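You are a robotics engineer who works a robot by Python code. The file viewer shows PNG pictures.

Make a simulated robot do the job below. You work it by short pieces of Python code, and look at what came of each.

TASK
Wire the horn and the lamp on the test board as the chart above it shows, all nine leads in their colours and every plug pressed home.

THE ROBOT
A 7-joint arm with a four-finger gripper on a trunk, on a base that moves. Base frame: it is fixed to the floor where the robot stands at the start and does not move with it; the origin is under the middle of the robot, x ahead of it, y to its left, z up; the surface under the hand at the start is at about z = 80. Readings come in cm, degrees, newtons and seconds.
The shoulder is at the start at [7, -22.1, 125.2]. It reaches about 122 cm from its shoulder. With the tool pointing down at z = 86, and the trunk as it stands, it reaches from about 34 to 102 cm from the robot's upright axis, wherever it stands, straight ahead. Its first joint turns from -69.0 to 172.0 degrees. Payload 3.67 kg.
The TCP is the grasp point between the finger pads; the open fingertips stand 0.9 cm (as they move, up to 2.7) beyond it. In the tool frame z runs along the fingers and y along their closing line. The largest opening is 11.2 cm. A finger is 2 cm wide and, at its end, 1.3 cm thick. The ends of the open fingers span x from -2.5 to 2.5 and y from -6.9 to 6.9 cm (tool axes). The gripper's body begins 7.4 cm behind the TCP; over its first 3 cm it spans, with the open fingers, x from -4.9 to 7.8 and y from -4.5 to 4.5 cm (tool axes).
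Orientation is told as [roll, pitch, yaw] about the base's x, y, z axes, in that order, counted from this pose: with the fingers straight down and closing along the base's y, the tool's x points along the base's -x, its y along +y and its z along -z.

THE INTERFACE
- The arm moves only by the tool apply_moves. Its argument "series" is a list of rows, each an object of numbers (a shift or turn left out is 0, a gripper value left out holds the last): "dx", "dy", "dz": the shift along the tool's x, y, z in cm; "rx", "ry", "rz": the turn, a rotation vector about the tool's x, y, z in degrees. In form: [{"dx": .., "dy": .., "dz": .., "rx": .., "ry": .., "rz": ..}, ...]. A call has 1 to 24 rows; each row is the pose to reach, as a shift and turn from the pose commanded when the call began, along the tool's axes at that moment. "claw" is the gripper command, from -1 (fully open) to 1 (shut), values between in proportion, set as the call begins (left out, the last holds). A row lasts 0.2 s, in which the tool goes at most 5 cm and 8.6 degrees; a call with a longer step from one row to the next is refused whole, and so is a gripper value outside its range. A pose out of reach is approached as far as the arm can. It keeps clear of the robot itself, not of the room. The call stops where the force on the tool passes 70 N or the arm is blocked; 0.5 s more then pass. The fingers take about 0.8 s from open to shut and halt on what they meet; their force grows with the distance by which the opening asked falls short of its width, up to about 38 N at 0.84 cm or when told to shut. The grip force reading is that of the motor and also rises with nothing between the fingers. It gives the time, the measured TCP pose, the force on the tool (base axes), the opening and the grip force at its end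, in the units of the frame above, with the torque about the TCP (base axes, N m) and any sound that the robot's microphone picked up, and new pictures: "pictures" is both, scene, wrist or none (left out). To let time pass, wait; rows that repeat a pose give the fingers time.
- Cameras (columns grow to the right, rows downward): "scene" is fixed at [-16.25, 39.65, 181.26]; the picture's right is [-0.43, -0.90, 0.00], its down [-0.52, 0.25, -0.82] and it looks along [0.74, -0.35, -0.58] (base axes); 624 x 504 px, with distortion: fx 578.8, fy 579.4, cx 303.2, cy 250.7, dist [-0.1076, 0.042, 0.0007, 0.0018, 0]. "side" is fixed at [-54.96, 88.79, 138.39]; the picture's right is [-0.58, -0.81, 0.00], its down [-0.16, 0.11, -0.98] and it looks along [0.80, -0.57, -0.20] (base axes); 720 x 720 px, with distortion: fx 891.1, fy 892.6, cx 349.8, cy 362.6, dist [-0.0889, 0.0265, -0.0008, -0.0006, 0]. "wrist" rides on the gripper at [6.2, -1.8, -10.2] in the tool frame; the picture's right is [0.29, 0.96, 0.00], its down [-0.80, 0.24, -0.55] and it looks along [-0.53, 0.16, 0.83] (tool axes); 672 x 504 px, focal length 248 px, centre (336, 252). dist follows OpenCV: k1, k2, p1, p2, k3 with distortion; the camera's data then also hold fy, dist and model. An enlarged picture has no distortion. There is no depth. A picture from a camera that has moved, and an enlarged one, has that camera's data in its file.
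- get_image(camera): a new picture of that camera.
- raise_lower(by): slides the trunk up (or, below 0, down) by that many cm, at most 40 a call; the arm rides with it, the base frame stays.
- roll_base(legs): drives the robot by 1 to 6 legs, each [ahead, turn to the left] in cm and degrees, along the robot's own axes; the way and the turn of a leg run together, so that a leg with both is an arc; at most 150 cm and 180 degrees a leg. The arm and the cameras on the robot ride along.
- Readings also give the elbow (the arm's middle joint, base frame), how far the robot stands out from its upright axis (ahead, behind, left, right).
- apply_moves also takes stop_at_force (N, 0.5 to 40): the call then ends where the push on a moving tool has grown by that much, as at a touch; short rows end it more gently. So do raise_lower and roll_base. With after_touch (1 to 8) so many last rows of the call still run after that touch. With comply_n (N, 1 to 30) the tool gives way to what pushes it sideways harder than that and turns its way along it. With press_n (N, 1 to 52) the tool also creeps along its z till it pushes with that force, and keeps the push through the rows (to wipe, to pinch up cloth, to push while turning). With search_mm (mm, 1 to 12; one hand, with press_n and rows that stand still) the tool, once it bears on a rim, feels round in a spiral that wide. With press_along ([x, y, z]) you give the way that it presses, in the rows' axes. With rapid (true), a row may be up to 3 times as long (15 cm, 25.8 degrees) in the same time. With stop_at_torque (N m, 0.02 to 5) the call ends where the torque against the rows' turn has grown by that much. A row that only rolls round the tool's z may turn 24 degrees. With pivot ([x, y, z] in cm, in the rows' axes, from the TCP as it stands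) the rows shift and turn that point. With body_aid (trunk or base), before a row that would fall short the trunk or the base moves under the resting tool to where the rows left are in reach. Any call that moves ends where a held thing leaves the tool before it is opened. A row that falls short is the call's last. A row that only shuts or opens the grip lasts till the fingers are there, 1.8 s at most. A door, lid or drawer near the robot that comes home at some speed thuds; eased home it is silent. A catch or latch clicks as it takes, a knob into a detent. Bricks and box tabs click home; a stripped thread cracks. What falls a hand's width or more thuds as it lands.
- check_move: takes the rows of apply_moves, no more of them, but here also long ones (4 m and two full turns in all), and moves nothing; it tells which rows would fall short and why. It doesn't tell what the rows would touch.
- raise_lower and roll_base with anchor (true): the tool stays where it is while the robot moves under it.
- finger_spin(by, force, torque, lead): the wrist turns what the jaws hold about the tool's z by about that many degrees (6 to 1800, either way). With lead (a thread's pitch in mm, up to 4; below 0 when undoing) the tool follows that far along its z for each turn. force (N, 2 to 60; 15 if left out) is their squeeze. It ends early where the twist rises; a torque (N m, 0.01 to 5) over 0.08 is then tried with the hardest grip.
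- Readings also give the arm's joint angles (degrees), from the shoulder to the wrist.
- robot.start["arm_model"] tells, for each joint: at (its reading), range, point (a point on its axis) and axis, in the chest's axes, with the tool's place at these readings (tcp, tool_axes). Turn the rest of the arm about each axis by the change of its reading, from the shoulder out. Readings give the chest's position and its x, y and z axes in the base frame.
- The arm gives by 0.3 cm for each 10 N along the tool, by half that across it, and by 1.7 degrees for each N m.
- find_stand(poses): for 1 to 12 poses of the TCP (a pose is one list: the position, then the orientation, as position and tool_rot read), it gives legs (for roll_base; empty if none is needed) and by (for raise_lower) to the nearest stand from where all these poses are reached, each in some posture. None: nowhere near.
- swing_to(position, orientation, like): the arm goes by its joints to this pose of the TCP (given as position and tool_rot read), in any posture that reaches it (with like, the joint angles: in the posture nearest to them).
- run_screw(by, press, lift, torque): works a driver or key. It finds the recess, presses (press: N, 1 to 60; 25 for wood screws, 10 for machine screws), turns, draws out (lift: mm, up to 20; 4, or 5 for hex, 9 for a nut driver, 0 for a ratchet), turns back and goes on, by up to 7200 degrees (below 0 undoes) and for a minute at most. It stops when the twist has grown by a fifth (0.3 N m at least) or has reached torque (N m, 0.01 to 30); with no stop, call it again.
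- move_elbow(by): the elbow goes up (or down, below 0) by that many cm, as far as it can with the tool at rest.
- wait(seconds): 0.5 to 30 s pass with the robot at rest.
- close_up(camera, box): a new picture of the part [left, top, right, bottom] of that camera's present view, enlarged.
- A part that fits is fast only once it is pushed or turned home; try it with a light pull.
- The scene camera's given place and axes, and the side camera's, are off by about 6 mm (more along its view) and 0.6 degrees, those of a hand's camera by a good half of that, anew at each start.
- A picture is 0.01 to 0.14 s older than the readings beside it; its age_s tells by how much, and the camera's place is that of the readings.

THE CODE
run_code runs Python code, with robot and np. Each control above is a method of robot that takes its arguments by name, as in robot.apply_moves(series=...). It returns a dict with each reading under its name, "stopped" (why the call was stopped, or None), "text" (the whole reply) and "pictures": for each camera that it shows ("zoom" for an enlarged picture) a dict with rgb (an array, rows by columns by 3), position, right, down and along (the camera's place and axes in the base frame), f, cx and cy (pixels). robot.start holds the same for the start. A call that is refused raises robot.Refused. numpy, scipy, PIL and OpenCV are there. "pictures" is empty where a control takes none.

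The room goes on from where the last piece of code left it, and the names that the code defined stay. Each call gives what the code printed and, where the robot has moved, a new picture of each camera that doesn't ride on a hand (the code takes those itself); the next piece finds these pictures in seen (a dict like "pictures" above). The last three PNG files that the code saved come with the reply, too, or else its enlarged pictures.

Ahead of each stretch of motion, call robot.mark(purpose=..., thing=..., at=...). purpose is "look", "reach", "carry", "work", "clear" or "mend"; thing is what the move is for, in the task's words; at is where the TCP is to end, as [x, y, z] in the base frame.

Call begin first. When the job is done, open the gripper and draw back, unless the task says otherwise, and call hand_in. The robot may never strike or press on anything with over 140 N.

Request:
begin()

```text
The code runs in /workdir/runs/start0.
time: 0.0
position: [63.41, -4.04, 126.96]
tool_rot: [0.0, 0.1, 0.1]
contact_force: [0.2, 0.3, 0.5]
wrist_torque: [0.0, -0.01, 0.0]
gripper_width: 11.21
finger_force: 0.0
joint angles: [159.4, 7.2, 27.6, 109.2, -18.6, -56.7, 34.7]
elbow: [27.86, -27.05, 172.35]
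trunk travel left (down, up): [-70.0, 14.0]
robot x, y, heading: [-0.0, 0.13, 0.2]
stands out: [70.3, 28.0, 30.0, 34.9]
chest position: [-0.02, 0.06, 125.14]
chest axes: [[1.0, 0.0, -0.0001], [0.0, 1.0, 0.0002], [0.0001, -0.0002, 1.0]]
at 0 s; pictures: scene, side
```

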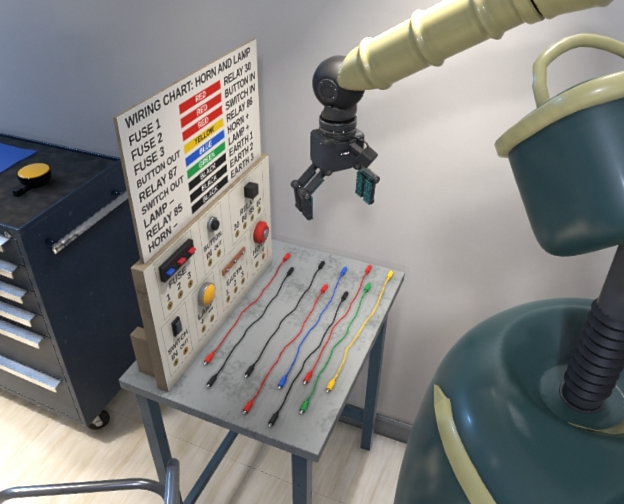

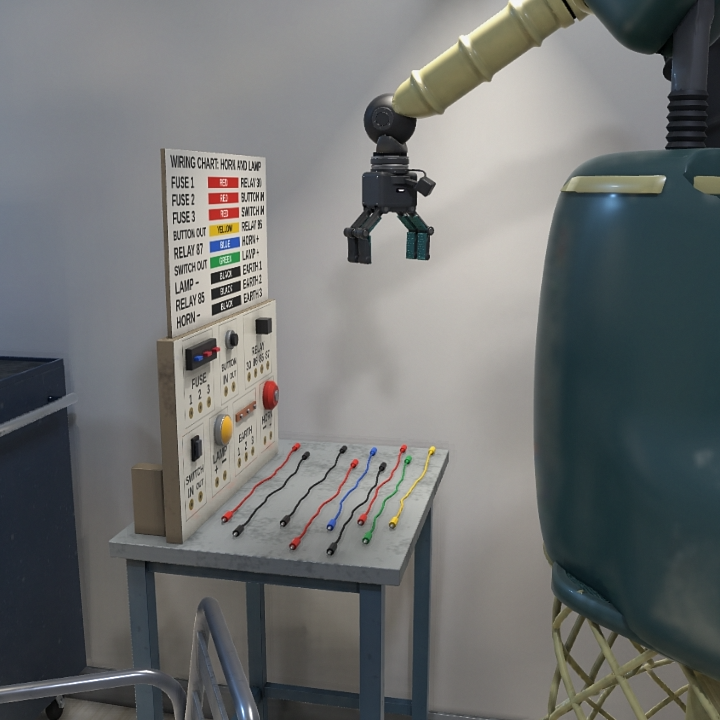

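```python
import numpy as np, cv2
from PIL import Image
print(robot.start.keys())
for k,v in robot.start.items():
    if k not in('pictures','text'): print(k,v)
for k,v in robot.start['pictures'].items(): print(k,{a:b for a,b in v.items() if a!='rgb'})
w=robot.get_image(camera='wrist')
print(w.keys())
print({k:{a:b for a,b in v.items() if a!='rgb'} for k,v in w['pictures'].items()})
Image.fromarray(w['pictures']['wrist']['rgb']).save('w.png')
z=robot.close_up(camera='side',box=[150,140,290,350]); Image.fromarray(z['pictures']['zoom']['rgb']).save('z1.png')
print({a:b for a,b in z['pictures']['zoom'].items() if a!='rgb'}, z['pictures']['zoom']['rgb'].shape)
z=robot.close_up(camera='scene',box=[120,160,300,400]); Image.fromarray(z['pictures']['zoom']['rgb']).save('z2.png')
```

```text
dict_keys(['stopped', 'text', 'time', 'position', 'tool_rot', 'contact_force', 'wrist_torque', 'gripper_width', 'finger_force', 'joint angles', 'elbow', 'trunk travel left (down, up)', 'robot x, y, heading', 'stands out', 'chest position', 'chest axes', 'pictures', 'arm_model'])
stopped None
time 0.0
position [63.41, -4.04, 126.96]
tool_rot [0.0, 0.1, 0.1]
contact_force [0.2, 0.3, 0.5]
wrist_torque [0.0, -0.01, 0.0]
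gripper_width 11.21
finger_force 0.0
joint angles [159.4, 7.2, 27.6, 109.2, -18.6, -56.7, 34.7]
elbow [27.86, -27.05, 172.35]
trunk travel left (down, up) [-70.0, 14.0]
robot x, y, heading [-0.0, 0.13, 0.2]
stands out [70.3, 28.0, 30.0, 34.9]
chest position [-0.02, 0.06, 125.14]
chest axes [[1.0, 0.0, -0.0001], [0.0, 1.0, 0.0002], [0.0001, -0.0002, 1.0]]
arm_model {'at': [159.45, 7.21, 27.61, 109.23, -18.61, -56.75, 34.66], 'range': [[-66.0, 170.0], [-23.0, 147.0], [-147.0, 147.0], [2.0, 144.0], [-164.0, 164.0], [-115.0, 115.0], [-172.0, 172.0]], 'point': [[6.98, -13.59, 0.01], [6.98, -22.12, 0.01], [12.41, -24.07, 14.51], [28.19, -26.95, 47.39], [40.99, -19.53, 41.86], [63.45, -4.01, 23.97], [63.45, -4.01, 18.47]], 'axis': [[0.0, -1.0, 0.0002], [0.9364, -0.0001, -0.3509], [0.3482, -0.1253, 0.929], [-0.395, 0.8791, 0.2666], [0.688, 0.4754, -0.5483], [0.5686, -0.8226, 0.0003], [0.0002, -0.0002, -1.0]], 'slides': [False, False, False, False, False, False, False], 'tcp': [63.45, -4.02, 1.82], 'tool_axes': [[-1.0, 0.0002, -0.0002], [0.0002, 1.0, -0.0002], [0.0002, -0.0002, -1.0]]}
scene {'position': array([-16.25,  39.65, 181.26]), 'right': array([-0.4326, -0.9016,  0.    ]), 'down': array([-0.522 ,  0.2504, -0.8154]), 'along': array([ 0.7351, -0.3527, -0.5789]), 'f': 578.8, 'cx': 303.2, 'cy': 250.7, 'fy': 579.4, 'dist': array([-0.1076,  0.042 ,  0.0007,  0.0018,  0.    ]), 'model': 'radial', 'age_s': 0.042}
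wrist {'position': array([ 57.22,  -5.9 , 137.26]), 'right': array([-2.894e-01,  9.572e-01, -1.000e-04]), 'down': array([0.797, 0.241, 0.554]), 'along': array([ 0.5302,  0.1602, -0.8326]), 'f': 247.8, 'cx': 336.0, 'cy': 252.0, 'age_s': 0.045}
side {'position': array([-54.96,  88.79, 138.39]), 'right': array([-0.5827, -0.8127,  0.    ]), 'down': array([-0.1585,  0.1137, -0.9808]), 'along': array([ 0.7971, -0.5715, -0.1951]), 'f': 891.1, 'cx': 349.8, 'cy': 362.6, 'fy': 892.6, 'dist': array([-0.0889,  0.0265, -0.0008, -0.0006,  0.    ]), 'model': 'radial', 'age_s': 0.023}
dict_keys(['stopped', 'text', 'taken', 'pictures'])
{'wrist': {'position': array([ 57.22,  -5.9 , 137.26]), 'right': array([-2.894e-01,  9.572e-01, -1.000e-04]), 'down': array([0.797, 0.241, 0.554]), 'along': array([ 0.5302,  0.1602, -0.8326]), 'f': 247.8, 'cx': 336.0, 'cy': 252.0, 'age_s': 0.045}}
{'position': array([-54.96,  88.79, 138.39]), 'right': array([-0.5827, -0.8127,  0.    ]), 'down': array([-0.1585,  0.1137, -0.9808]), 'along': array([ 0.7971, -0.5715, -0.1951]), 'f': 3032.0, 'cx': 804.6, 'cy': 762.7, 'age_s': 0.023} (720, 720, 3)
at 0 s; pictures: w.png, z1.png, z2.png
```

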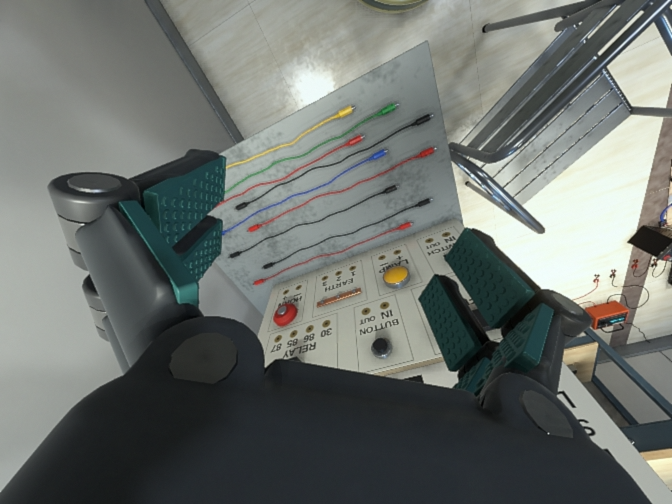

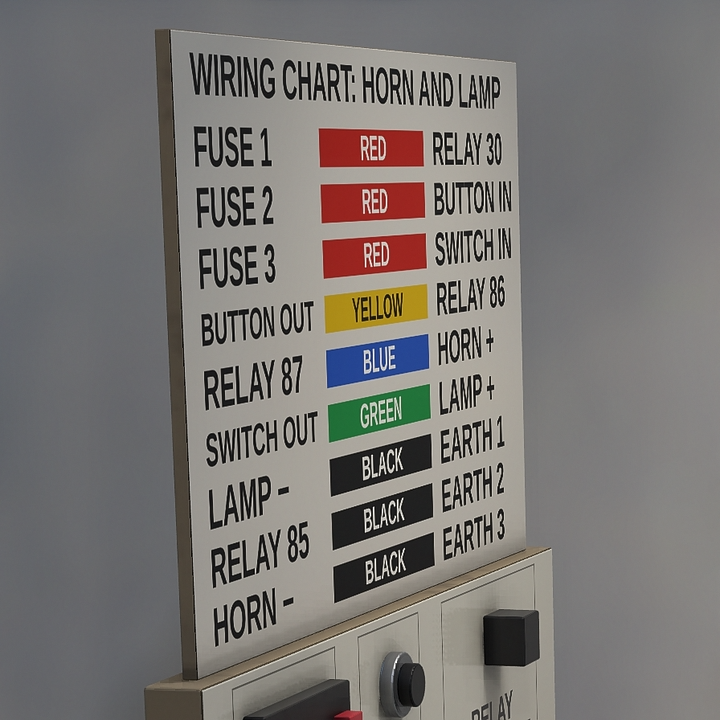

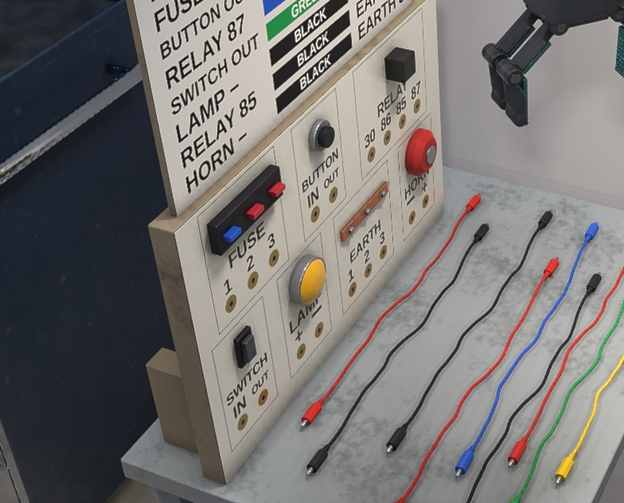

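```python
def zoom(cam,box,name=None):
    z=robot.close_up(camera=cam,box=box)['pictures']['zoom']
    if name: Image.fromarray(z['rgb']).save(name)
    return z
Z={}
Z['sb1']=zoom('side',[160,320,290,450],'z1.png')
Z['sb2']=zoom('side',[160,410,290,550],'z2.png')
Z['cb1']=zoom('scene',[135,230,255,400],'z3.png')
for k,z in Z.items(): print(k,z['f'],z['cx'],z['cy'],z['rgb'].shape)
```

```text
sb1 4902.3 1048.9 235.8 (720, 720, 3)
sb2 4540.7 999.6 -241.3 (720, 720, 3)
cb1 1688.1 631.9 60.8 (503, 624, 3)
at 0 s; pictures: z1.png, z2.png, z3.png
```

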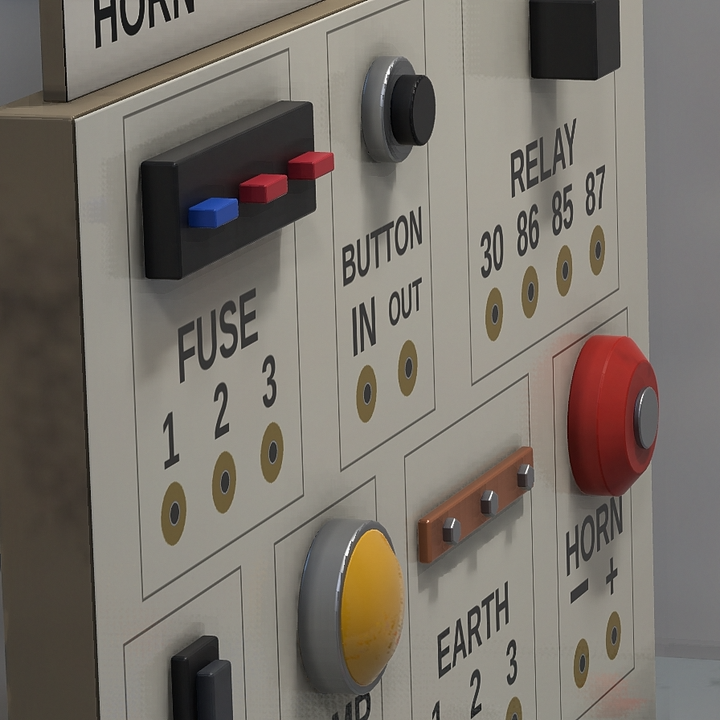

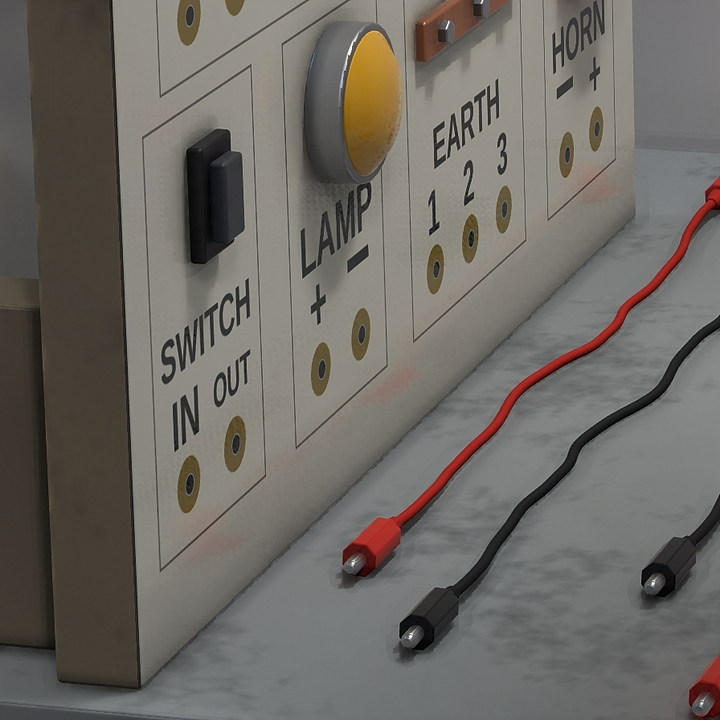

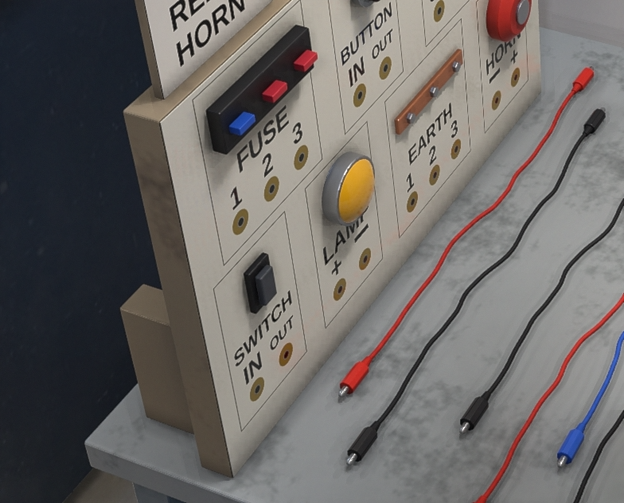

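```python
def ray(c,u,v):
    if 'dist' in c and c.get('dist') is not None and np.any(c['dist']):
        K=np.array([[c['f'],0,c['cx']],[0,c.get('fy',c['f']),c['cy']],[0,0,1]])
        x,y=cv2.undistortPoints(np.array([[[u,v]]],float),K,np.array(c['dist']))[0,0]
    else:
        x=(u-c['cx'])/c['f']; y=(v-c['cy'])/c.get('fy',c['f'])
    d=x*np.array(c['right'])+y*np.array(c['down'])+np.array(c['along'])
    return np.array(c['position'],float),d/np.linalg.norm(d)
def proj(c,P):
    P=np.atleast_2d(P)-np.array(c['position'])
    R=np.array([c['right'],c['down'],c['along']])
    q=np.linalg.solve(R.T,P.T).T
    x=q[:,0]/q[:,2]; y=q[:,1]/q[:,2]
    if 'dist' in c and c.get('dist') is not None:
        k1,k2,p1,p2,k3=c['dist']; r2=x*x+y*y
        rad=1+k1*r2+k2*r2*r2+k3*r2**3
        x,y=x*rad+2*p1*x*y+p2*(r2+2*x*x), y*rad+p1*(r2+2*y*y)+2*p2*x*y
    return np.stack([c['f']*x+c['cx'],c.get('fy',c['f'])*y+c['cy']],1)
def tri(rays):
    A=np.zeros((3,3));b=np.zeros(3)
    for o,d in rays:
        M=np.eye(3)-np.outer(d,d);A+=M;b+=M@o
    P=np.linalg.solve(A,b)
    return P,[round(float(np.linalg.norm(np.cross(P-o,d))),2) for o,d in rays]
def onz(c,u,v,z):
    o,d=ray(c,u,v); return o+d*(z-o[2])/d[2]
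Z['cb2']=zoom('scene',[120,160,300,400])
W0=w['pictures']['wrist']
side={'F1':('sb1',174,513),'F2':('sb1',224,482),'F3':('sb1',272,452),'BI':('sb1',367,393),'BO':('sb1',408,367),'R30':('sb1',494,314),'R86':('sb1',530,292),'R85':('sb1',564,270),'R87':('sb1',598,250),
'SI':('sb2',189,484),'SO':('sb2',235,443),'L+':('sb2',321,369),'L-':('sb2',361,334),'E1':('sb2',436,269),'E2':('sb2',471,238),'E3':('sb2',504,209),'H-':('sb2',567,155),'H+':('sb2',596,129)}
scene={'F1':('cb1',240,221),'F2':('cb1',271.5,189),'F3':('cb1',301,157),'BI':('cb1',359.5,95.5),'BO':('cb1',386,68),'R30':('cb2',371.5,154),'R86':('cb2',387,138),'R85':('cb2',402,122),'R87':('cb2',416.5,107),
'SI':('cb1',257.5,389),'SO':('cb1',286,354.5),'L+':('cb1',340,289),'L-':('cb1',365,259),'E1':('cb1',412,201),'E2':('cb1',434,174),'E3':('cb1',456,149),'H-':('cb1',496.5,100),'H+':('cb1',515.5,77)}
S0={}
for k in side:
    a=side[k];b=scene[k]
    P,e=tri([ray(Z[a[0]],*a[1:]),ray(Z[b[0]],*b[1:])]);S0[k]=P
    print(k,P.round(2),e)
P=np.array(list(S0.values()));c=P.mean(0);u,s,vt=np.linalg.svd(P-c);print(c,vt,s)
Z['sl1']=zoom('side',[210,480,410,570],'z1.png')
Z['sl2']=zoom('side',[280,420,450,500],'z2.png')
Z['cl']=zoom('scene',[190,240,410,440],'z3.png')
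```

```text
F1 [ 80.75  24.89 100.27] [0.0, 0.0]
F2 [ 83.39  21.84 100.26] [0.05, 0.05]
F3 [ 86.17  18.74 100.24] [0.05, 0.05]
BI [ 91.85  12.22 100.25] [0.09, 0.09]
BO [ 94.66   9.07 100.21] [0.14, 0.14]
R30 [100.95   2.1  100.14] [0.13, 0.13]
R86 [103.48  -0.88 100.16] [0.15, 0.15]
R85 [106.16  -3.93 100.19] [0.16, 0.16]
R87 [108.75  -6.97 100.19] [0.16, 0.16]
SI [79.72 25.98 84.28] [0.03, 0.03]
SO [82.36 22.95 84.32] [0.04, 0.04]
L+ [87.91 16.74 84.22] [0.06, 0.06]
L- [90.55 13.71 84.25] [0.07, 0.07]
E1 [96.12  7.5  84.19] [0.07, 0.07]
E2 [98.83  4.43 84.21] [0.07, 0.07]
E3 [101.47   1.36  84.19] [0.13, 0.13]
H- [107.05  -4.89  84.09] [0.15, 0.15]
H+ [109.8   -7.97  84.08] [0.18, 0.18]
[94.9986234   8.71572568 92.20777556] [[ 6.62360807e-01 -7.49166438e-01  5.27349604e-03]
 [-3.71989952e-03  3.75017710e-03  9.99986049e-01]
 [-7.49175763e-01 -6.62371184e-01 -3.02853541e-04]] [62.83633348 33.95923766  0.15490226]
at 0 s; pictures: z1.png, z2.png, z3.png
```

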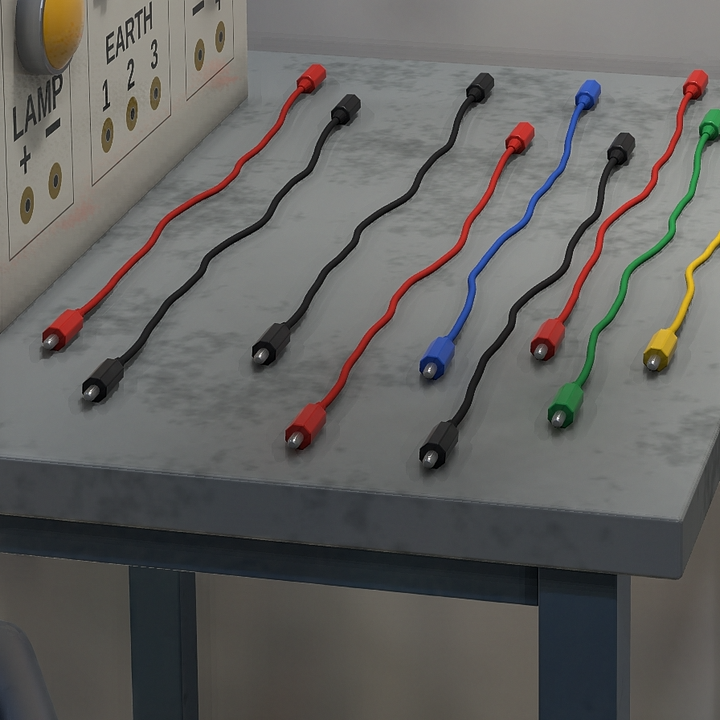

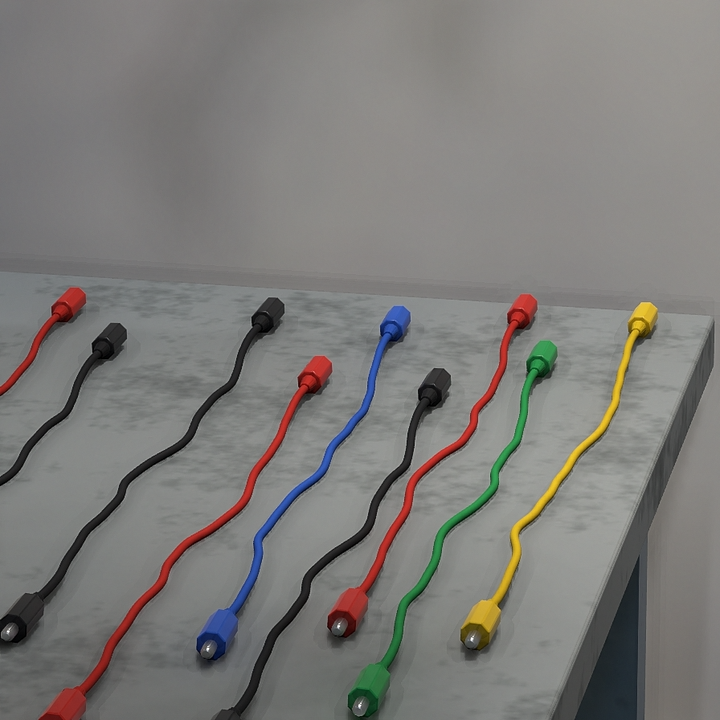

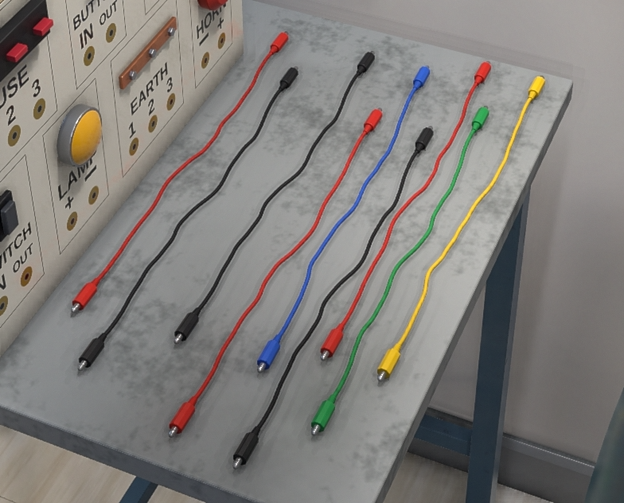

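```python
U=np.array([0.66236,-0.74917,0]);U/=np.linalg.norm(U);N=np.array([U[1],-U[0],0]);ZZ=np.array([0,0,1.]);print(N)
O=np.array([95.0,8.716,0])
def tob(P): P=np.asarray(P)-O; return np.stack([P@U,P@N,P@ZZ],-1)
def frb(p): p=np.asarray(p,float); return O+p[...,0:1]*U+p[...,1:2]*N+p[...,2:3]*ZZ
for k in S0: print(k,tob(S0[k]).round(2))
# plug body centres
left={'r1':((63,331),(85,296)),'k1':((102,381),(92,352)),'k2':((271,344),(186.5,326)),'r2':((306,426),(182,415.5)),'b':((436,358),(268,354)),'k3':((439,445),(246,447)),'r3':((547,339),(332,342)),'g':((564,405),(323,414)),'y':((660,351),(388.5,362))}
right={'r1':((69,304),(278.5,43)),'k1':((110,341),(289,77)),'k2':((268,314),(364.5,63)),'r2':((315,373),(373,120)),'b':((395,323),(421.5,77)),'k3':((434,387),(424.5,138)),'r3':((522,310),(482.5,72.5)),'g':((542,357),(479.5,118)),'y':((643,319),(536.5,86))}
PL={}
for k in left:
    P,e=tri([ray(Z['sl1'],*left[k][0]),ray(Z['cl'],*left[k][1])]);PL[k+'L']=P
    Q,e2=tri([ray(Z['sl2'],*right[k][0]),ray(Z['cl'],*right[k][1])]);PL[k+'R']=Q
    print(k,tob(P).round(2),e,tob(Q).round(2),e2,np.linalg.norm(P-Q).round(1))
sc=robot.start['pictures']['scene'];sd=robot.start['pictures']['side']
for a,b in [((401,570),(319,455)),((448,450),(404,272)),((110,543),(120,381)),((182,543),(167,391))]:
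    P,e=tri([ray(sd,*a),ray(sc,*b)]);print(P.round(1),tob(P).round(1),e)
print('robot',tob([0,0,0]),'shoulder',tob([7,-22.1,125.2]),'tcp',tob(robot.start['position']))
z=zoom('side',[215,500,255,545],'z1.png');Z['p1']=z
z=zoom('scene',[195,345,235,395],'z2.png');Z['p2']=z
```

```text
[-0.74917882 -0.6623678   0.        ]
F1 [-2.1560e+01 -4.0000e-02  1.0027e+02]
F2 [-1.7520e+01  1.0000e-02  1.0026e+02]
F3 [-1.3350e+01 -2.0000e-02  1.0024e+02]
BI [-4.7100e+00  3.0000e-02  1.0025e+02]
BO [-4.9000e-01  2.0000e-02  1.0021e+02]
R30 [ 8.8900e+00 -8.0000e-02  1.0014e+02]
R86 [ 12.81   0.   100.16]
R85 [1.6860e+01 2.0000e-02 1.0019e+02]
R87 [2.0860e+01 9.0000e-02 1.0019e+02]
SI [-2.306e+01  1.000e-02  8.428e+01]
SO [-1.904e+01  4.000e-02  8.432e+01]
L+ [-1.071e+01 -1.000e-02  8.422e+01]
L- [-6.690e+00  3.000e-02  8.425e+01]
E1 [ 1.660e+00 -3.000e-02  8.419e+01]
E2 [ 5.750e+00 -3.000e-02  8.421e+01]
E3 [9.790e+00 3.000e-02 8.419e+01]
H- [ 1.818e+01 -2.000e-02  8.409e+01]
H+ [ 2.230e+01 -3.000e-02  8.408e+01]
r1 [-15.     3.42  79.24] [0.04, 0.04] [30.32  3.46 79.32] [0.17, 0.17] 45.3
k1 [-20.97   7.68  79.28] [0.05, 0.05] [24.83  7.3  79.14] [0.15, 0.15] 45.8
k2 [-14.78  14.36  79.41] [0.04, 0.04] [30.4  14.59 79.48] [0.17, 0.17] 45.2
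r2 [-24.41  18.95  79.44] [0.03, 0.03] [20.86 19.33 79.47] [0.19, 0.19] 45.3
b [-15.01  22.95  79.51] [0.05, 0.05] [30.58 21.6  79.38] [0.24, 0.24] 45.6
k3 [-25.33  25.63  79.5 ] [0.0, 0.0] [20.25 25.66 79.37] [0.21, 0.21] 45.6
r3 [-11.36  27.82  79.53] [0.09, 0.09] [33.99 27.93 79.53] [0.26, 0.26] 45.4
g [-19.44  30.34  79.51] [0.05, 0.05] [25.64 30.3  79.63] [0.19, 0.19] 45.1
y [-11.54  33.56  79.48] [0.06, 0.06] [34.02 34.47 79.47] [0.24, 0.24] 45.6
[46.9  5.8 78.9] [-29.6  38.   78.9] [0.0, 0.0]
[ 91.9 -44.6  78.6] [37.9 37.7 78.6] [0.24, 0.24]
[85.4 39.  78.3] [-29.  -12.9  78.3] [0.01, 0.01]
[76.9 29.5 79. ] [-27.6  -0.2  79. ] [0.14, 0.14]
robot [-56.3950981   76.94518547   0.        ] shoulder [-35.20167163  86.33926204 125.2       ] tcp [-11.36767369  32.11572249 126.96      ]
at 0 s; pictures: z1.png, z2.png
```

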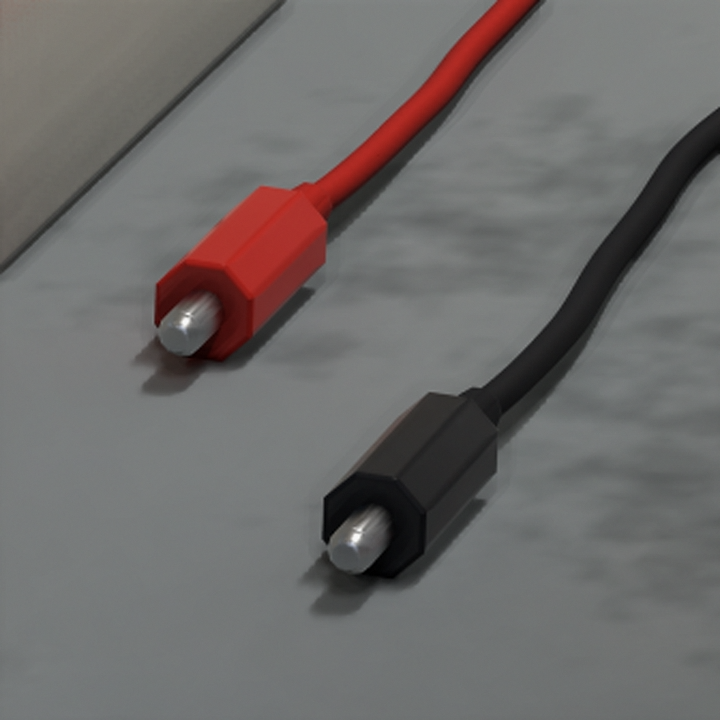

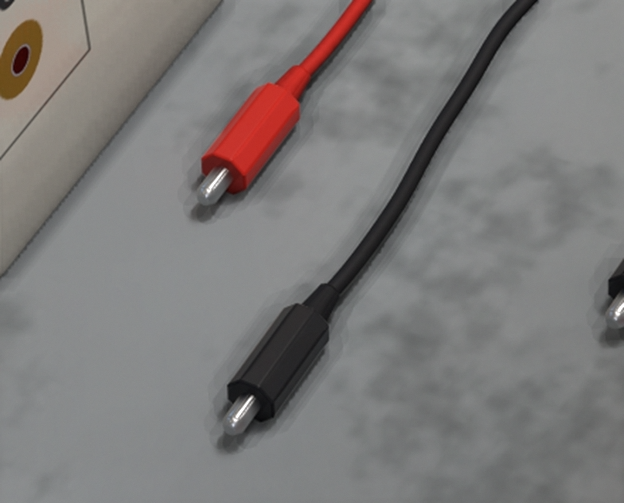

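```python
np.set_printoptions(suppress=True,linewidth=150)
Z['g1']=zoom('side',[300,90,480,270],'z1.png')
Z['g2']=zoom('scene',[270,90,410,230],'z2.png')
Z['g3']=zoom('wrist',[30,120,330,380],'z3.png')
for k in ['p1','p2','g1','g2','g3']: print(k,Z[k]['f'],Z[k]['cx'],Z[k]['cy'])
# plug dimensions
def T(a,b): 
    P,e=tri([ray(Z['p1'],*a),ray(Z['p2'],*b)]);return tob(P).round(2),e
print('tip',T((345,556),(231,428)),'face',T((374,525),(250,402)),'neck end',T((497,402),(332,290)))
print('tip',T((178,339),(205,198)),'face',T((204,311),(224,172)),'neck end',T((325,193),(303,70)))
print(np.linalg.norm(PL['k1L']-sd['position']),np.linalg.norm(PL['k1L']-sc['position']))
```

```text
p1 13411.4 2095.6 -2054.7
p2 5706.8 1189.4 -932.9
g1 3521.0 199.0 1085.4
g2 2054.0 180.0 576.5
g3 480.4 638.4 255.9
tip (array([-23.26,   7.75,  79.37]), [0.02, 0.02]) face (array([-22.46,   7.8 ,  79.44]), [0.01, 0.01]) neck end (array([-18.8 ,   7.93,  79.54]), [0.04, 0.04])
tip (array([-17.23,   3.43,  79.31]), [0.02, 0.02]) face (array([-16.32,   3.42,  79.31]), [0.03, 0.03]) neck end (array([-12.76,   3.61,  79.51]), [0.01, 0.01])
159.06256455191644 138.58319284023943
at 0 s; pictures: z1.png, z2.png, z3.png
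```

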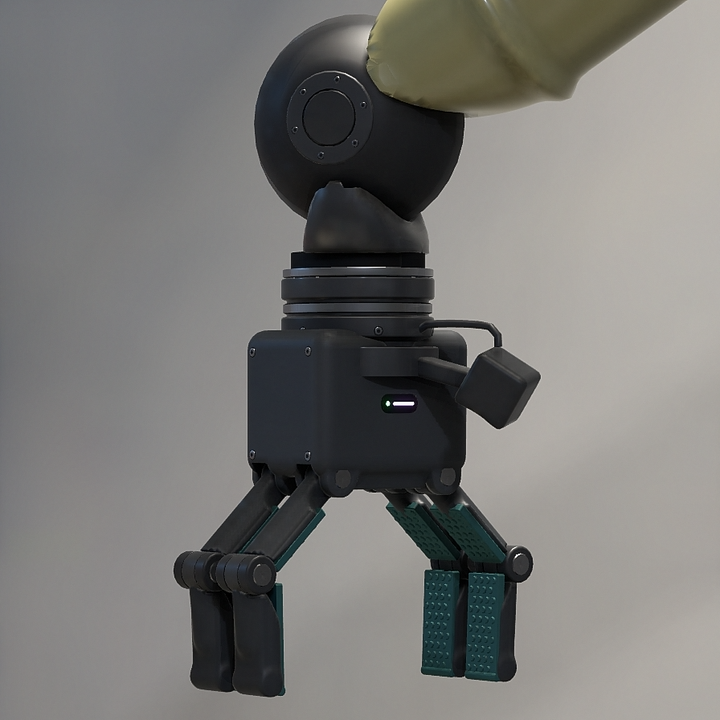

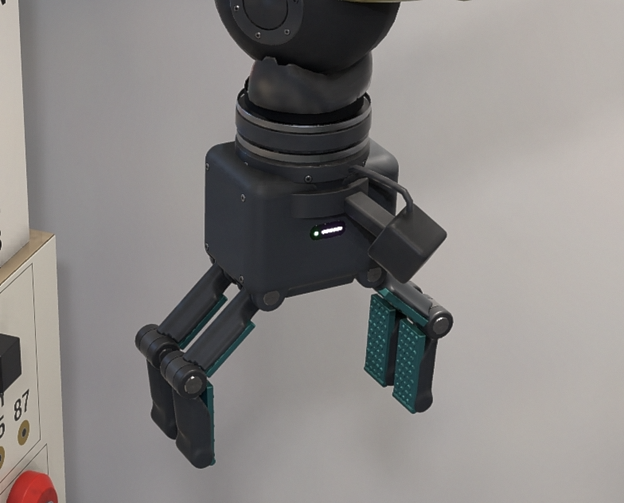

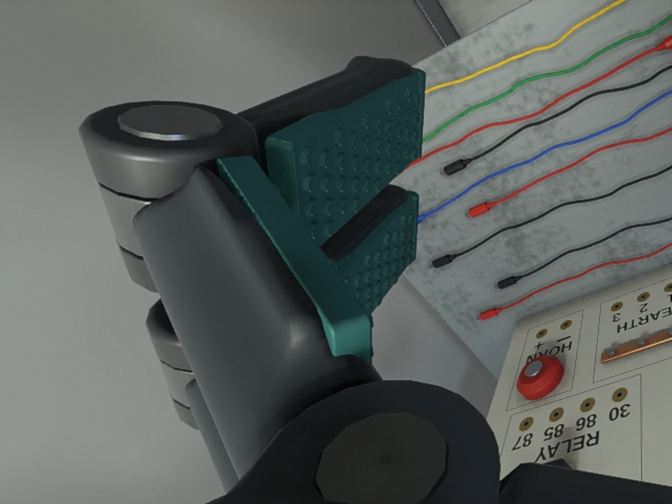

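```python
from scipy.spatial.transform import Rotation as Rot
from scipy.optimize import least_squares
R0=np.diag([-1.,1,-1])
def Rof(rpy): return Rot.from_euler('xyz',rpy,degrees=True).as_matrix()@R0
def rpyof(R): return Rot.from_matrix(R@R0.T).as_euler('xyz',degrees=True)
st=robot.start
Rs=Rof(st['tool_rot']);ps=np.array(st['position'])
def Tg(a,b):
    P,e=tri([ray(Z['g1'],*a),ray(Z['g2'],*b)]);return (Rs.T@(P-ps)).round(2),e
for nm,a,b in [('led',(388,404),(317,233)),('screw TL',(252,352),(208,167)),('screw TR',(308,351),(243,198)),('screw BL',(252,455),(207,246)),('screw BR',(308,455),(242,280)),
 ('hinge L',(342,479),(269,300)),('hinge R',(448,476),(375,275)),('knuckle L',(264,571),(193,385)),('knuckle R',(519,563),(443,322)),
 ('pad1 tipA',(422,674),(364,373)),('pad1 tipB',(452,677),(384,386)),('pad2 tipA',(467,678),(393,398)),('pad2 tipB',(497,681),(414,414)),('pad2 topB',(497,574),(419,336)),('pad1 topA',(425,571),(372,299))]:
    print(nm,*Tg(a,b))
am=st['arm_model']
def fk(q,chest=None,all=False):
    Tm=np.eye(4);pts=[]
    for i in range(7):
        a=np.array(am['axis'][i]);a=a/np.linalg.norm(a);p=np.array(am['point'][i])
        pts.append(Tm[:3,:3]@p+Tm[:3,3])
        R=Rot.from_rotvec(a*np.radians(q[i]-am['at'][i])).as_matrix()
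        M=np.eye(4);M[:3,:3]=R;M[:3,3]=p-R@p
        Tm=Tm@M
    p=Tm[:3,:3]@np.array(am['tcp'])+Tm[:3,3];R=Tm[:3,:3]@np.array(am['tool_axes']).T
    if chest is not None:
        c,Rc=chest;p=Rc@p+c;R=Rc@R;pts=[Rc@x+c for x in pts]
    return (p,R,pts) if all else (p,R)
ch0=(np.array(st['chest position']),np.array(st['chest axes']).T)
print(fk(st['joint angles'],ch0))
def Rh(h,th):
    h=np.array(h,float);h/=np.linalg.norm(h);t=np.radians(th)
    z=h*np.sin(t)-ZZ*np.cos(t);x=h*np.cos(t)+ZZ*np.sin(t);return np.stack([x,np.cross(z,x),z],1)
poses=[]
for nm,p,h in [('r1L',(-12,4,82),-U),('k3L',(-22,26,82),-U),('yL',(-8,34,82),-U),('r1R',(27,4,82),U),('yR',(31,34,82),U),('SI',(-23,4,87),-N),('H+',(22,4,87),-N),('F1',(-21,4,103),-N),('R87',(21,4,103),-N)]:
    R=Rh(h,74);pose=list(frb(p))+list(rpyof(R));poses.append([float(x) for x in pose])
    print(nm,np.round(pose,1),robot.find_stand(poses=[poses[-1]])['text'])
print(robot.find_stand(poses=poses))
```

```text
led [  1.15  -1.14 -10.6 ] [0.15, 0.15]
screw TL [ -3.71   2.33 -12.75] [0.17, 0.17]
screw TR [  0.24   2.42 -12.76] [0.14, 0.14]
screw BL [-3.78  2.3  -8.47] [0.14, 0.14]
screw BR [ 0.36  2.47 -8.53] [0.15, 0.15]
hinge L [ 1.18  1.35 -7.56] [0.11, 0.11]
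hinge R [ 1.07 -4.56 -7.58] [0.19, 0.19]
knuckle L [ 1.28  5.48 -3.9 ] [0.1, 0.1]
knuckle R [ 0.72 -8.99 -3.76] [0.24, 0.24]
pad1 tipA [-3.97 -7.36  1.27] [0.17, 0.17]
pad1 tipB [-2.3  -7.67  1.3 ] [0.14, 0.14]
pad2 tipA [-0.92 -7.4   1.25] [0.16, 0.16]
pad2 tipB [ 0.95 -7.55  1.27] [0.18, 0.18]
pad2 topB [ 0.87 -7.54 -3.35] [0.19, 0.19]
pad1 topA [-3.88 -7.47 -3.27] [0.23, 0.23]
(array([ 63.47185299,  -3.9475121 , 126.91922819]), array([[-0.99999924,  0.00123439,  0.00030083],
       [ 0.00123463,  0.99999912,  0.00059854],
       [-0.00030005,  0.00059887, -0.99999984]]))
r1L [ 84.1  15.1  82.    0.   74.  -48.5] legs: [[0.0, 26.6], [16.77, 0.0], [0.0, -26.6]]
by: -20.0
k3L [ 60.9   8.   82.    0.   74.  -48.5] legs: []
by: 0.0
yL [ 64.2  -7.8  82.    0.   74.  -48.5] legs: []
by: 0.0
r1R [109.9 -14.2  82.   -0.   74.  131.5] legs: [[0.0, 26.6], [16.77, 0.0], [0.0, -26.6]]
by: -10.0
yR [ 90.1 -37.   82.   -0.   74.  131.5] legs: []
by: 0.0
SI [  76.8   23.3   87.     0.    74.  -138.5] legs: []
by: 0.0
H+ [ 106.6  -10.4   87.     0.    74.  -138.5] legs: [[7.5, 0.0]]
by: -10.0
F1 [  78.1   21.8  103.     0.    74.  -138.5] legs: []
by: 0.0
R87 [ 105.9   -9.7  103.     0.    74.  -138.5] legs: [[7.5, 0.0]]
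by: 0.0
{'stopped': None, 'text': 'legs: [[0.0, 26.6], [16.77, 0.0], [0.0, -26.6]]\nby: -10.0', 'legs': [[0.0, 26.6], [16.77, 0.0], [0.0, -26.6]], 'by': -10.0, 'pictures': {}}
at 0 s; pictures: scene, side
```

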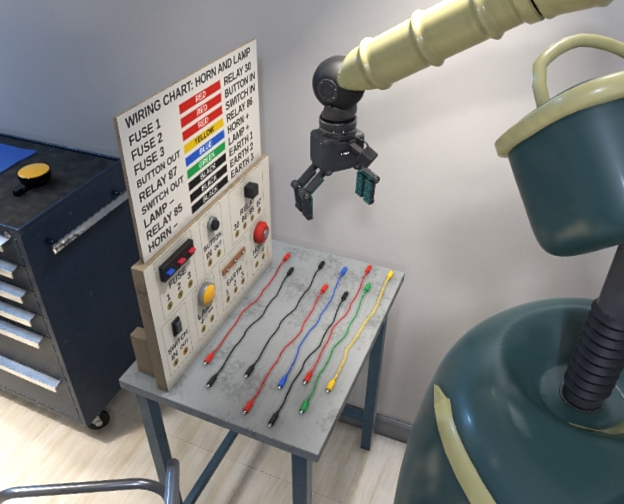

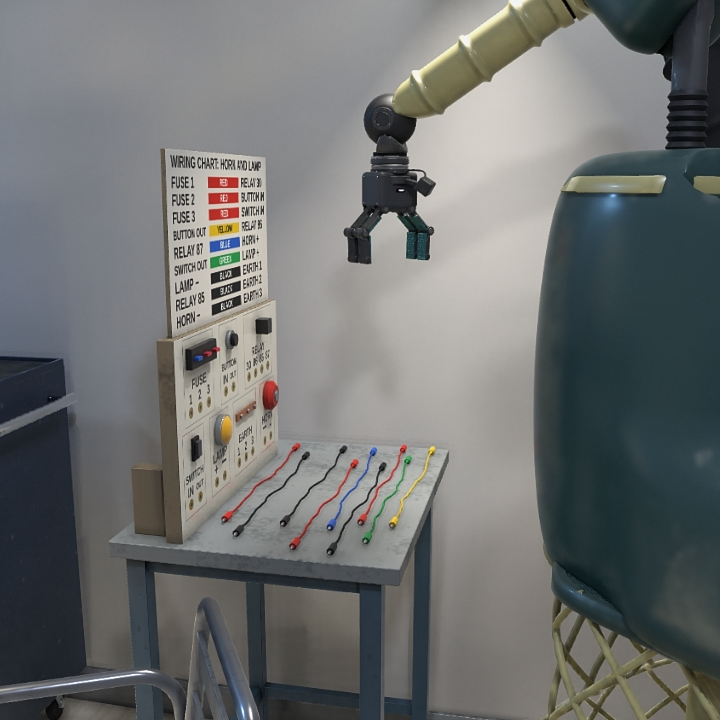

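```python
rng_=np.array(am['range'])
AX=[np.array(a)/np.linalg.norm(a) for a in am['axis']];PT=[np.array(p) for p in am['point']]
def rod(a,t):
    K=np.array([[0,-a[2],a[1]],[a[2],0,-a[0]],[-a[1],a[0],0]]);return np.eye(3)+np.sin(t)*K+(1-np.cos(t))*K@K
def fkj(q,chest):
    c,Rc=chest;R=Rc.copy();t=c.copy();ax=[];pt=[]
    for i in range(7):
        ax.append(R@AX[i]);pt.append(R@PT[i]+t)
        Ri=rod(AX[i],np.radians(q[i]-am['at'][i]));t=t+R@(PT[i]-Ri@PT[i]);R=R@Ri
    p=R@np.array(am['tcp'])+t;Rt=R@np.array(am['tool_axes']).T
    J=np.array([np.r_[np.cross(ax[i],p-pt[i]),30*ax[i]] for i in range(7)]).T
    return p,Rt,J,pt
def ik(p,R,q0,chest,it=40,k=0.05):
    q=np.array(q0,float);mid=rng_.mean(1);half=(rng_[:,1]-rng_[:,0])/2
    for i in range(it):
        pp,RR,J,pt=fkj(q,chest)
        e=np.r_[p-pp,30*Rot.from_matrix(R@RR.T).as_rotvec()]
        Jp=J.T@np.linalg.inv(J@J.T+0.5*np.eye(6))
        g=-((q-mid)/half)**5*k if i<it-4 else np.zeros(7)
        dq=Jp@e+(np.eye(7)-np.linalg.pinv(J)@J)@g
        dq*=min(1,0.3/max(1e-9,abs(dq).max()))
        q=np.clip(q+np.degrees(dq),rng_[:,0],rng_[:,1])
    pp,RR,J,pt=fkj(q,chest);e=np.r_[p-pp,30*Rot.from_matrix(R@RR.T).as_rotvec()]
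    return q,np.linalg.norm(e),pt
def chest_at(u,n,hd,z): return (frb([u,n,z]),Rot.from_euler('z',hd,degrees=True).as_matrix())
tests=[('r1L',(-12,4,82),-U),('k3L',(-22,26,82),-U),('yL',(-8,34,82),-U),('r1R',(27,4,82),U),('yR',(31,34,82),U),('SI',(-23,4,87),-N),('H+',(22,4,87),-N),('F1',(-21,4,103),-N),('R87',(21,4,103),-N),('back',(0,15,92),-N)]
def evalstand(u,n,hd,z,verbose=False):
    ch=chest_at(u,n,hd,z);qc,e,_=ik(frb([0,15,100]),Rh(-N,74),st['joint angles'],ch,it=80)
    out=[]
    for nm,p,h in tests:
        q=qc;Ra=Rh(-N,74);Rb=Rh(h,74)
        rv=Rot.from_matrix(Rb@Ra.T).as_rotvec()
        for s in (0.33,0.66,1):
            q,e,pt=ik(frb(np.array([0,15,100])*(1-s)+s*np.array(p)),Rot.from_rotvec(rv*s).as_matrix()@Ra,q,ch,it=12)
        m=np.minimum(q-rng_[:,0],rng_[:,1]-q).min()
        out.append(m if e<0.3 else -e)
        if verbose: print(nm,q.round(0),round(e,2),'elbow',tob(pt[3]).round(0))
    return np.round(out)
for u,n,hd in [(-45,72,0),(-30,75,20),(-20,75,41.5),(-20,72,20),(-10,75,41.5),(-10,75,20),(-20,75,0)]:
    for z in (125,110):
        print(u,n,hd,z,evalstand(u,n,hd,z))
```

```text
-45 72 0 125 [32. 45. 45. 20. 10. 36. 56. 27. 50. 26.]
-45 72 0 110 [34. 35. 35. 12.  4. 27. 51. 24. 47. 18.]
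-30 75 20 125 [49. 33. 29.  0. -7. 33. 39. 23. 30. 14.]
-30 75 20 110 [55. 23. 18. -1. -7. 24. 31. 20. 27.  6.]
-20 75 41.5 125 [-12.   0.   0.  -4. -13.  22.  25.  17.  14.   5.]
-20 75 41.5 110 [41. 12.  5. -1. -5. 18. 15. 13. 11. -6.]
-20 72 20 125 [ 49.  30.  22.  -7. -14.  30.  30.  24.  21.  10.]
-20 72 20 110 [49. 19. 11. -2. -2. 25. 21. 21. 17.  2.]
-10 75 41.5 125 [ 32.  25.   7.  -5. -28.  19.  21.  16.  11.   7.]
-10 75 41.5 110 [ 40.  14.   3.   0. -11.  18.  11.  21.   7.  -3.]
-10 75 20 125 [ 39.  35.  24. -10.  -4.  19.  31.  21.  21.  16.]
-10 75 20 110 [42. 25. 13. -0. -6. 15. 22. 19. 18.  8.]
-20 75 0 125 [20. 32. 34.  1. -6. 13. 45. 14. 35. 22.]
-20 75 0 110 [23. 32. 24. -3. -4. 10. 36. 13. 32. 15.]
at 0 s; pictures: none, as the robot has not moved
```

```python
for x,y,hd in [(8,0,0),(12,0,0),(12,-2,-10),(14,-3,-15),(14,-4,-25),(12,-6,0)]:
    b=tob([x,y,0])
    for z in (135,125,115):
        print(x,y,hd,z,evalstand(b[0],b[1],hd,z))
b=tob([12,0,0]);evalstand(b[0],b[1],0,125,True)
```

```text
8 0 0 135 [26. 53. 42. 27. 24. 43. 41. 31. 60. 36.]
8 0 0 125 [33. 47. 46. 25. 17. 35. 54. 26. 55. 29.]
8 0 0 115 [35. 40. 42. 19. 13. 29. 59. 24. 53. 23.]
12 0 0 135 [33. 51. 44. 28. 20. 39. 41. 27. 53. 31.]
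12 0 0 125 [37. 42. 44. 20. 14. 31. 54. 22. 49. 24.]
12 0 0 115 [39. 35. 37. 15. 10. 24. 52. 19. 46. 18.]
12 -2 -10 135 [14. 39. 46. 15. 25. 34. 47. 33. 53. 37.]
12 -2 -10 125 [20. 40. 49. 22. 16. 34. 51. 28. 54. 29.]
12 -2 -10 115 [22. 41. 42. 19. 10. 31. 53. 26. 53. 24.]
14 -3 -15 135 [ 7. 33. 45. 10. 25. 29. 42. 30. 47. 37.]
14 -3 -15 125 [14. 34. 46. 17. 16. 29. 45. 29. 48. 29.]
14 -3 -15 115 [16. 34. 42. 18. 10. 27. 47. 27. 48. 24.]
14 -4 -25 135 [-19.  19.  30. -19.  32.  20.  28.  20.  33.  41.]
14 -4 -25 125 [-4. 20. 31.  1. 21. 19. 32. 18. 34. 35.]
14 -4 -25 115 [ 1. 21. 32.  6. 13. 17. 33. 17. 34. 30.]
12 -6 0 135 [26. 49. 49. 26. 16. 38. 45. 32. 54. 33.]
12 -6 0 125 [32. 44. 44. 19.  9. 36. 57. 27. 49. 25.]
12 -6 0 115 [34. 37. 37. 13.  5. 29. 52. 24. 46. 20.]
r1L [ 74.  14.  72.  61. -15. -75.  66.] 0.0 elbow [ 12.  47. 110.]
k3L [ 74.  34.  67. 102. -22. -52.  68.] 0.0 elbow [ 21.  62. 111.]
yL [ 73.  47.  69. 100. -25. -66.  64.] 0.0 elbow [ 23.  74. 113.]
r1R [ 61.  15.  97.  65.  -8.  95. 105.] 0.0 elbow [ 10.  50. 100.]
yR [ 53.  48.  95. 103.  -9. 101. 110.] 0.0 elbow [ 20.  79. 103.]
SI [ 61.  22.  81. 113. -18.  53.  86.] 0.0 elbow [ 13.  56. 100.]
H+ [ 64.  42.  93.  85. -16.   3.  88.] 0.0 elbow [ 21.  71. 107.]
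F1 [ 76.  24.  84. 122.  -0.  58.  84.] 0.0 elbow [ 18.  54. 113.]
R87 [86. 46. 78. 95.  6.  9. 81.] 0.0 elbow [ 24.  72. 121.]
back [ 66.  50.  84. 120. -15.  32.  88.] 0.0 elbow [ 23.  77. 110.]
at 0 s; pictures: none, as the robot has not moved
```

```python
def cam(c): return {k:v for k,v in c.items() if k!='rgb'}
def ring_center(rgb,uv,rad):
    # centre of the brass ring nearest uv
    u,v=uv;H,Wd=rgb.shape[:2];r=int(rad*1.8)+3
    x0,y0=max(0,int(u)-r),max(0,int(v)-r);sub=rgb[y0:min(H,int(v)+r),x0:min(Wd,int(u)+r)].astype(np.float32)
    if sub.size==0 or min(sub.shape[:2])<6: return None
    s=cv2.resize(sub,None,fx=3,fy=3,interpolation=cv2.INTER_CUBIC)
    s=cv2.GaussianBlur(s,(0,0),1.5)
    g=((s[...,0]+s[...,1])/2-s[...,2])/(s.mean(2)+10)
    bg=np.percentile(g,30);hi=np.percentile(g,97)
    if hi-bg<0.12: return None
    m=(g>(bg+hi)/2).astype(np.uint8)
    cs,_=cv2.findContours(m,cv2.RETR_EXTERNAL,cv2.CHAIN_APPROX_NONE)
    best=None
    for c in cs:
        if len(c)<20: continue
        e=cv2.fitEllipse(c);a=cv2.contourArea(c);ae=np.pi*e[1][0]*e[1][1]/4
        cu,cv_=(e[0][0]+.5)/3-.5+x0,(e[0][1]+.5)/3-.5+y0
        d=np.hypot(cu-u,cv_-v)
        if abs(a/ae-1)<0.06 and max(e[1])/3>rad*1.0 and (best is None or d<best[0]): best=(d,cu,cv_,max(e[1])/6)
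    return None if best is None or best[0]>rad*1.3 else best[1:]
def zoom_at(camname,c,P,half):
    uv=proj(c,P)[0];H,Wd={'side':(720,720),'scene':(504,624),'wrist':(504,672)}[camname]
    hw=half*Wd/H
    return zoom(camname,[float(max(0,uv[0]-hw)),float(max(0,uv[1]-half)),float(min(Wd,uv[0]+hw)),float(min(H,uv[1]+half))])
OBS=[]  # (camname, cam dict, tool pose or None, landmark, u, v, sigma in px of that picture)
for cn,c in (('side',sd),('scene',sc)):
    for k,P in S0.items():
        z=zoom_at(cn,c,P,45 if cn=='side' else 35)
        uv=proj(z,P)[0];rad=0.95*z['f']/np.linalg.norm(P-z['position'])
        r=ring_center(z['rgb'],uv,rad)
        if r is None: print(cn,k,'none');continue
        OBS.append((cn,cam(z),None,k,r[0],r[1],0.02*z['f']/np.linalg.norm(P-z['position'])))
for k in S0:
    rs=[ray(o[1],o[4],o[5]) for o in OBS if o[3]==k]
    P,e=tri(rs);print(k,tob(P).round(2),e)
print('wall',tob(onz(sc,410,441,0)),tob(onz(sc,345,420,0)))
ch=(np.array([10,0.1,125.14]),np.eye(3))
pA=frb([2,24,103]);RA=Rh(-N,66)
qA,e,pt=ik(pA,RA,[75,40,80,115,-15,30,88],ch,it=80);print(qA,e)
for s in np.linspace(0,1,7):
    q=np.array(st['joint angles'])*(1-s)+qA*s;p,R,J,pt=fkj(q,ch);print(tob(p).round(0),'wrist',tob(pt[5]).round(0),'elbow',tob(pt[3]).round(0))
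```

```text
F1 [-21.6   -0.02 100.27] [0.03, 0.03]
F2 [-17.48  -0.03 100.25] [0.04, 0.04]
F3 [-13.37  -0.02 100.23] [0.06, 0.06]
BI [ -4.61  -0.04 100.2 ] [0.09, 0.09]
BO [ -0.49  -0.03 100.19] [0.1, 0.1]
R30 [  8.8   -0.04 100.16] [0.14, 0.14]
R86 [ 12.95  -0.06 100.14] [0.14, 0.14]
R85 [ 17.09  -0.06 100.13] [0.16, 0.16]
R87 [ 21.22  -0.07 100.12] [0.18, 0.18]
SI [-23.11  -0.    84.31] [0.01, 0.01]
SO [-19.01   0.    84.3 ] [0.03, 0.03]
L+ [-10.79   0.01  84.26] [0.06, 0.06]
L- [-6.68  0.   84.24] [0.07, 0.07]
E1 [ 1.54  0.01 84.23] [0.1, 0.1]
E2 [ 5.68 -0.01 84.21] [0.11, 0.11]
E3 [ 9.82 -0.01 84.17] [0.13, 0.13]
H- [18.12 -0.04 84.12] [0.15, 0.15]
H+ [22.28 -0.04 84.1 ] [0.17, 0.17]
wall [40.8934286  47.92835857  0.        ] [40.80227593 22.20216791  0.        ]
[ 93.31648239  59.51586168  67.9729939  131.29940909   9.52139543  30.83830362  79.76306729] 1.6123243661600042e-14
[ -5.  24. 127.] wrist [ -5.  24. 149.] elbow [-11.  66. 173.]
[-10.  21. 120.] wrist [ -3.  25. 140.] elbow [ -0.  65. 167.]
[-13.  18. 116.] wrist [ -2.  27. 133.] elbow [  9.  66. 159.]
[-14.  16. 114.] wrist [ -1.  30. 126.] elbow [ 16.  68. 150.]
[-11.  16. 112.] wrist [ -0.  34. 121.] elbow [ 21.  72. 141.]
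[ -5.  19. 108.] wrist [  1.  39. 116.] elbow [ 23.  78. 132.]
[  2.  24. 103.] wrist [  2.  44. 112.] elbow [ 23.  85. 125.]
at 0 s; pictures: 061_zoom.png, 062_zoom.png, 063_zoom.png
```

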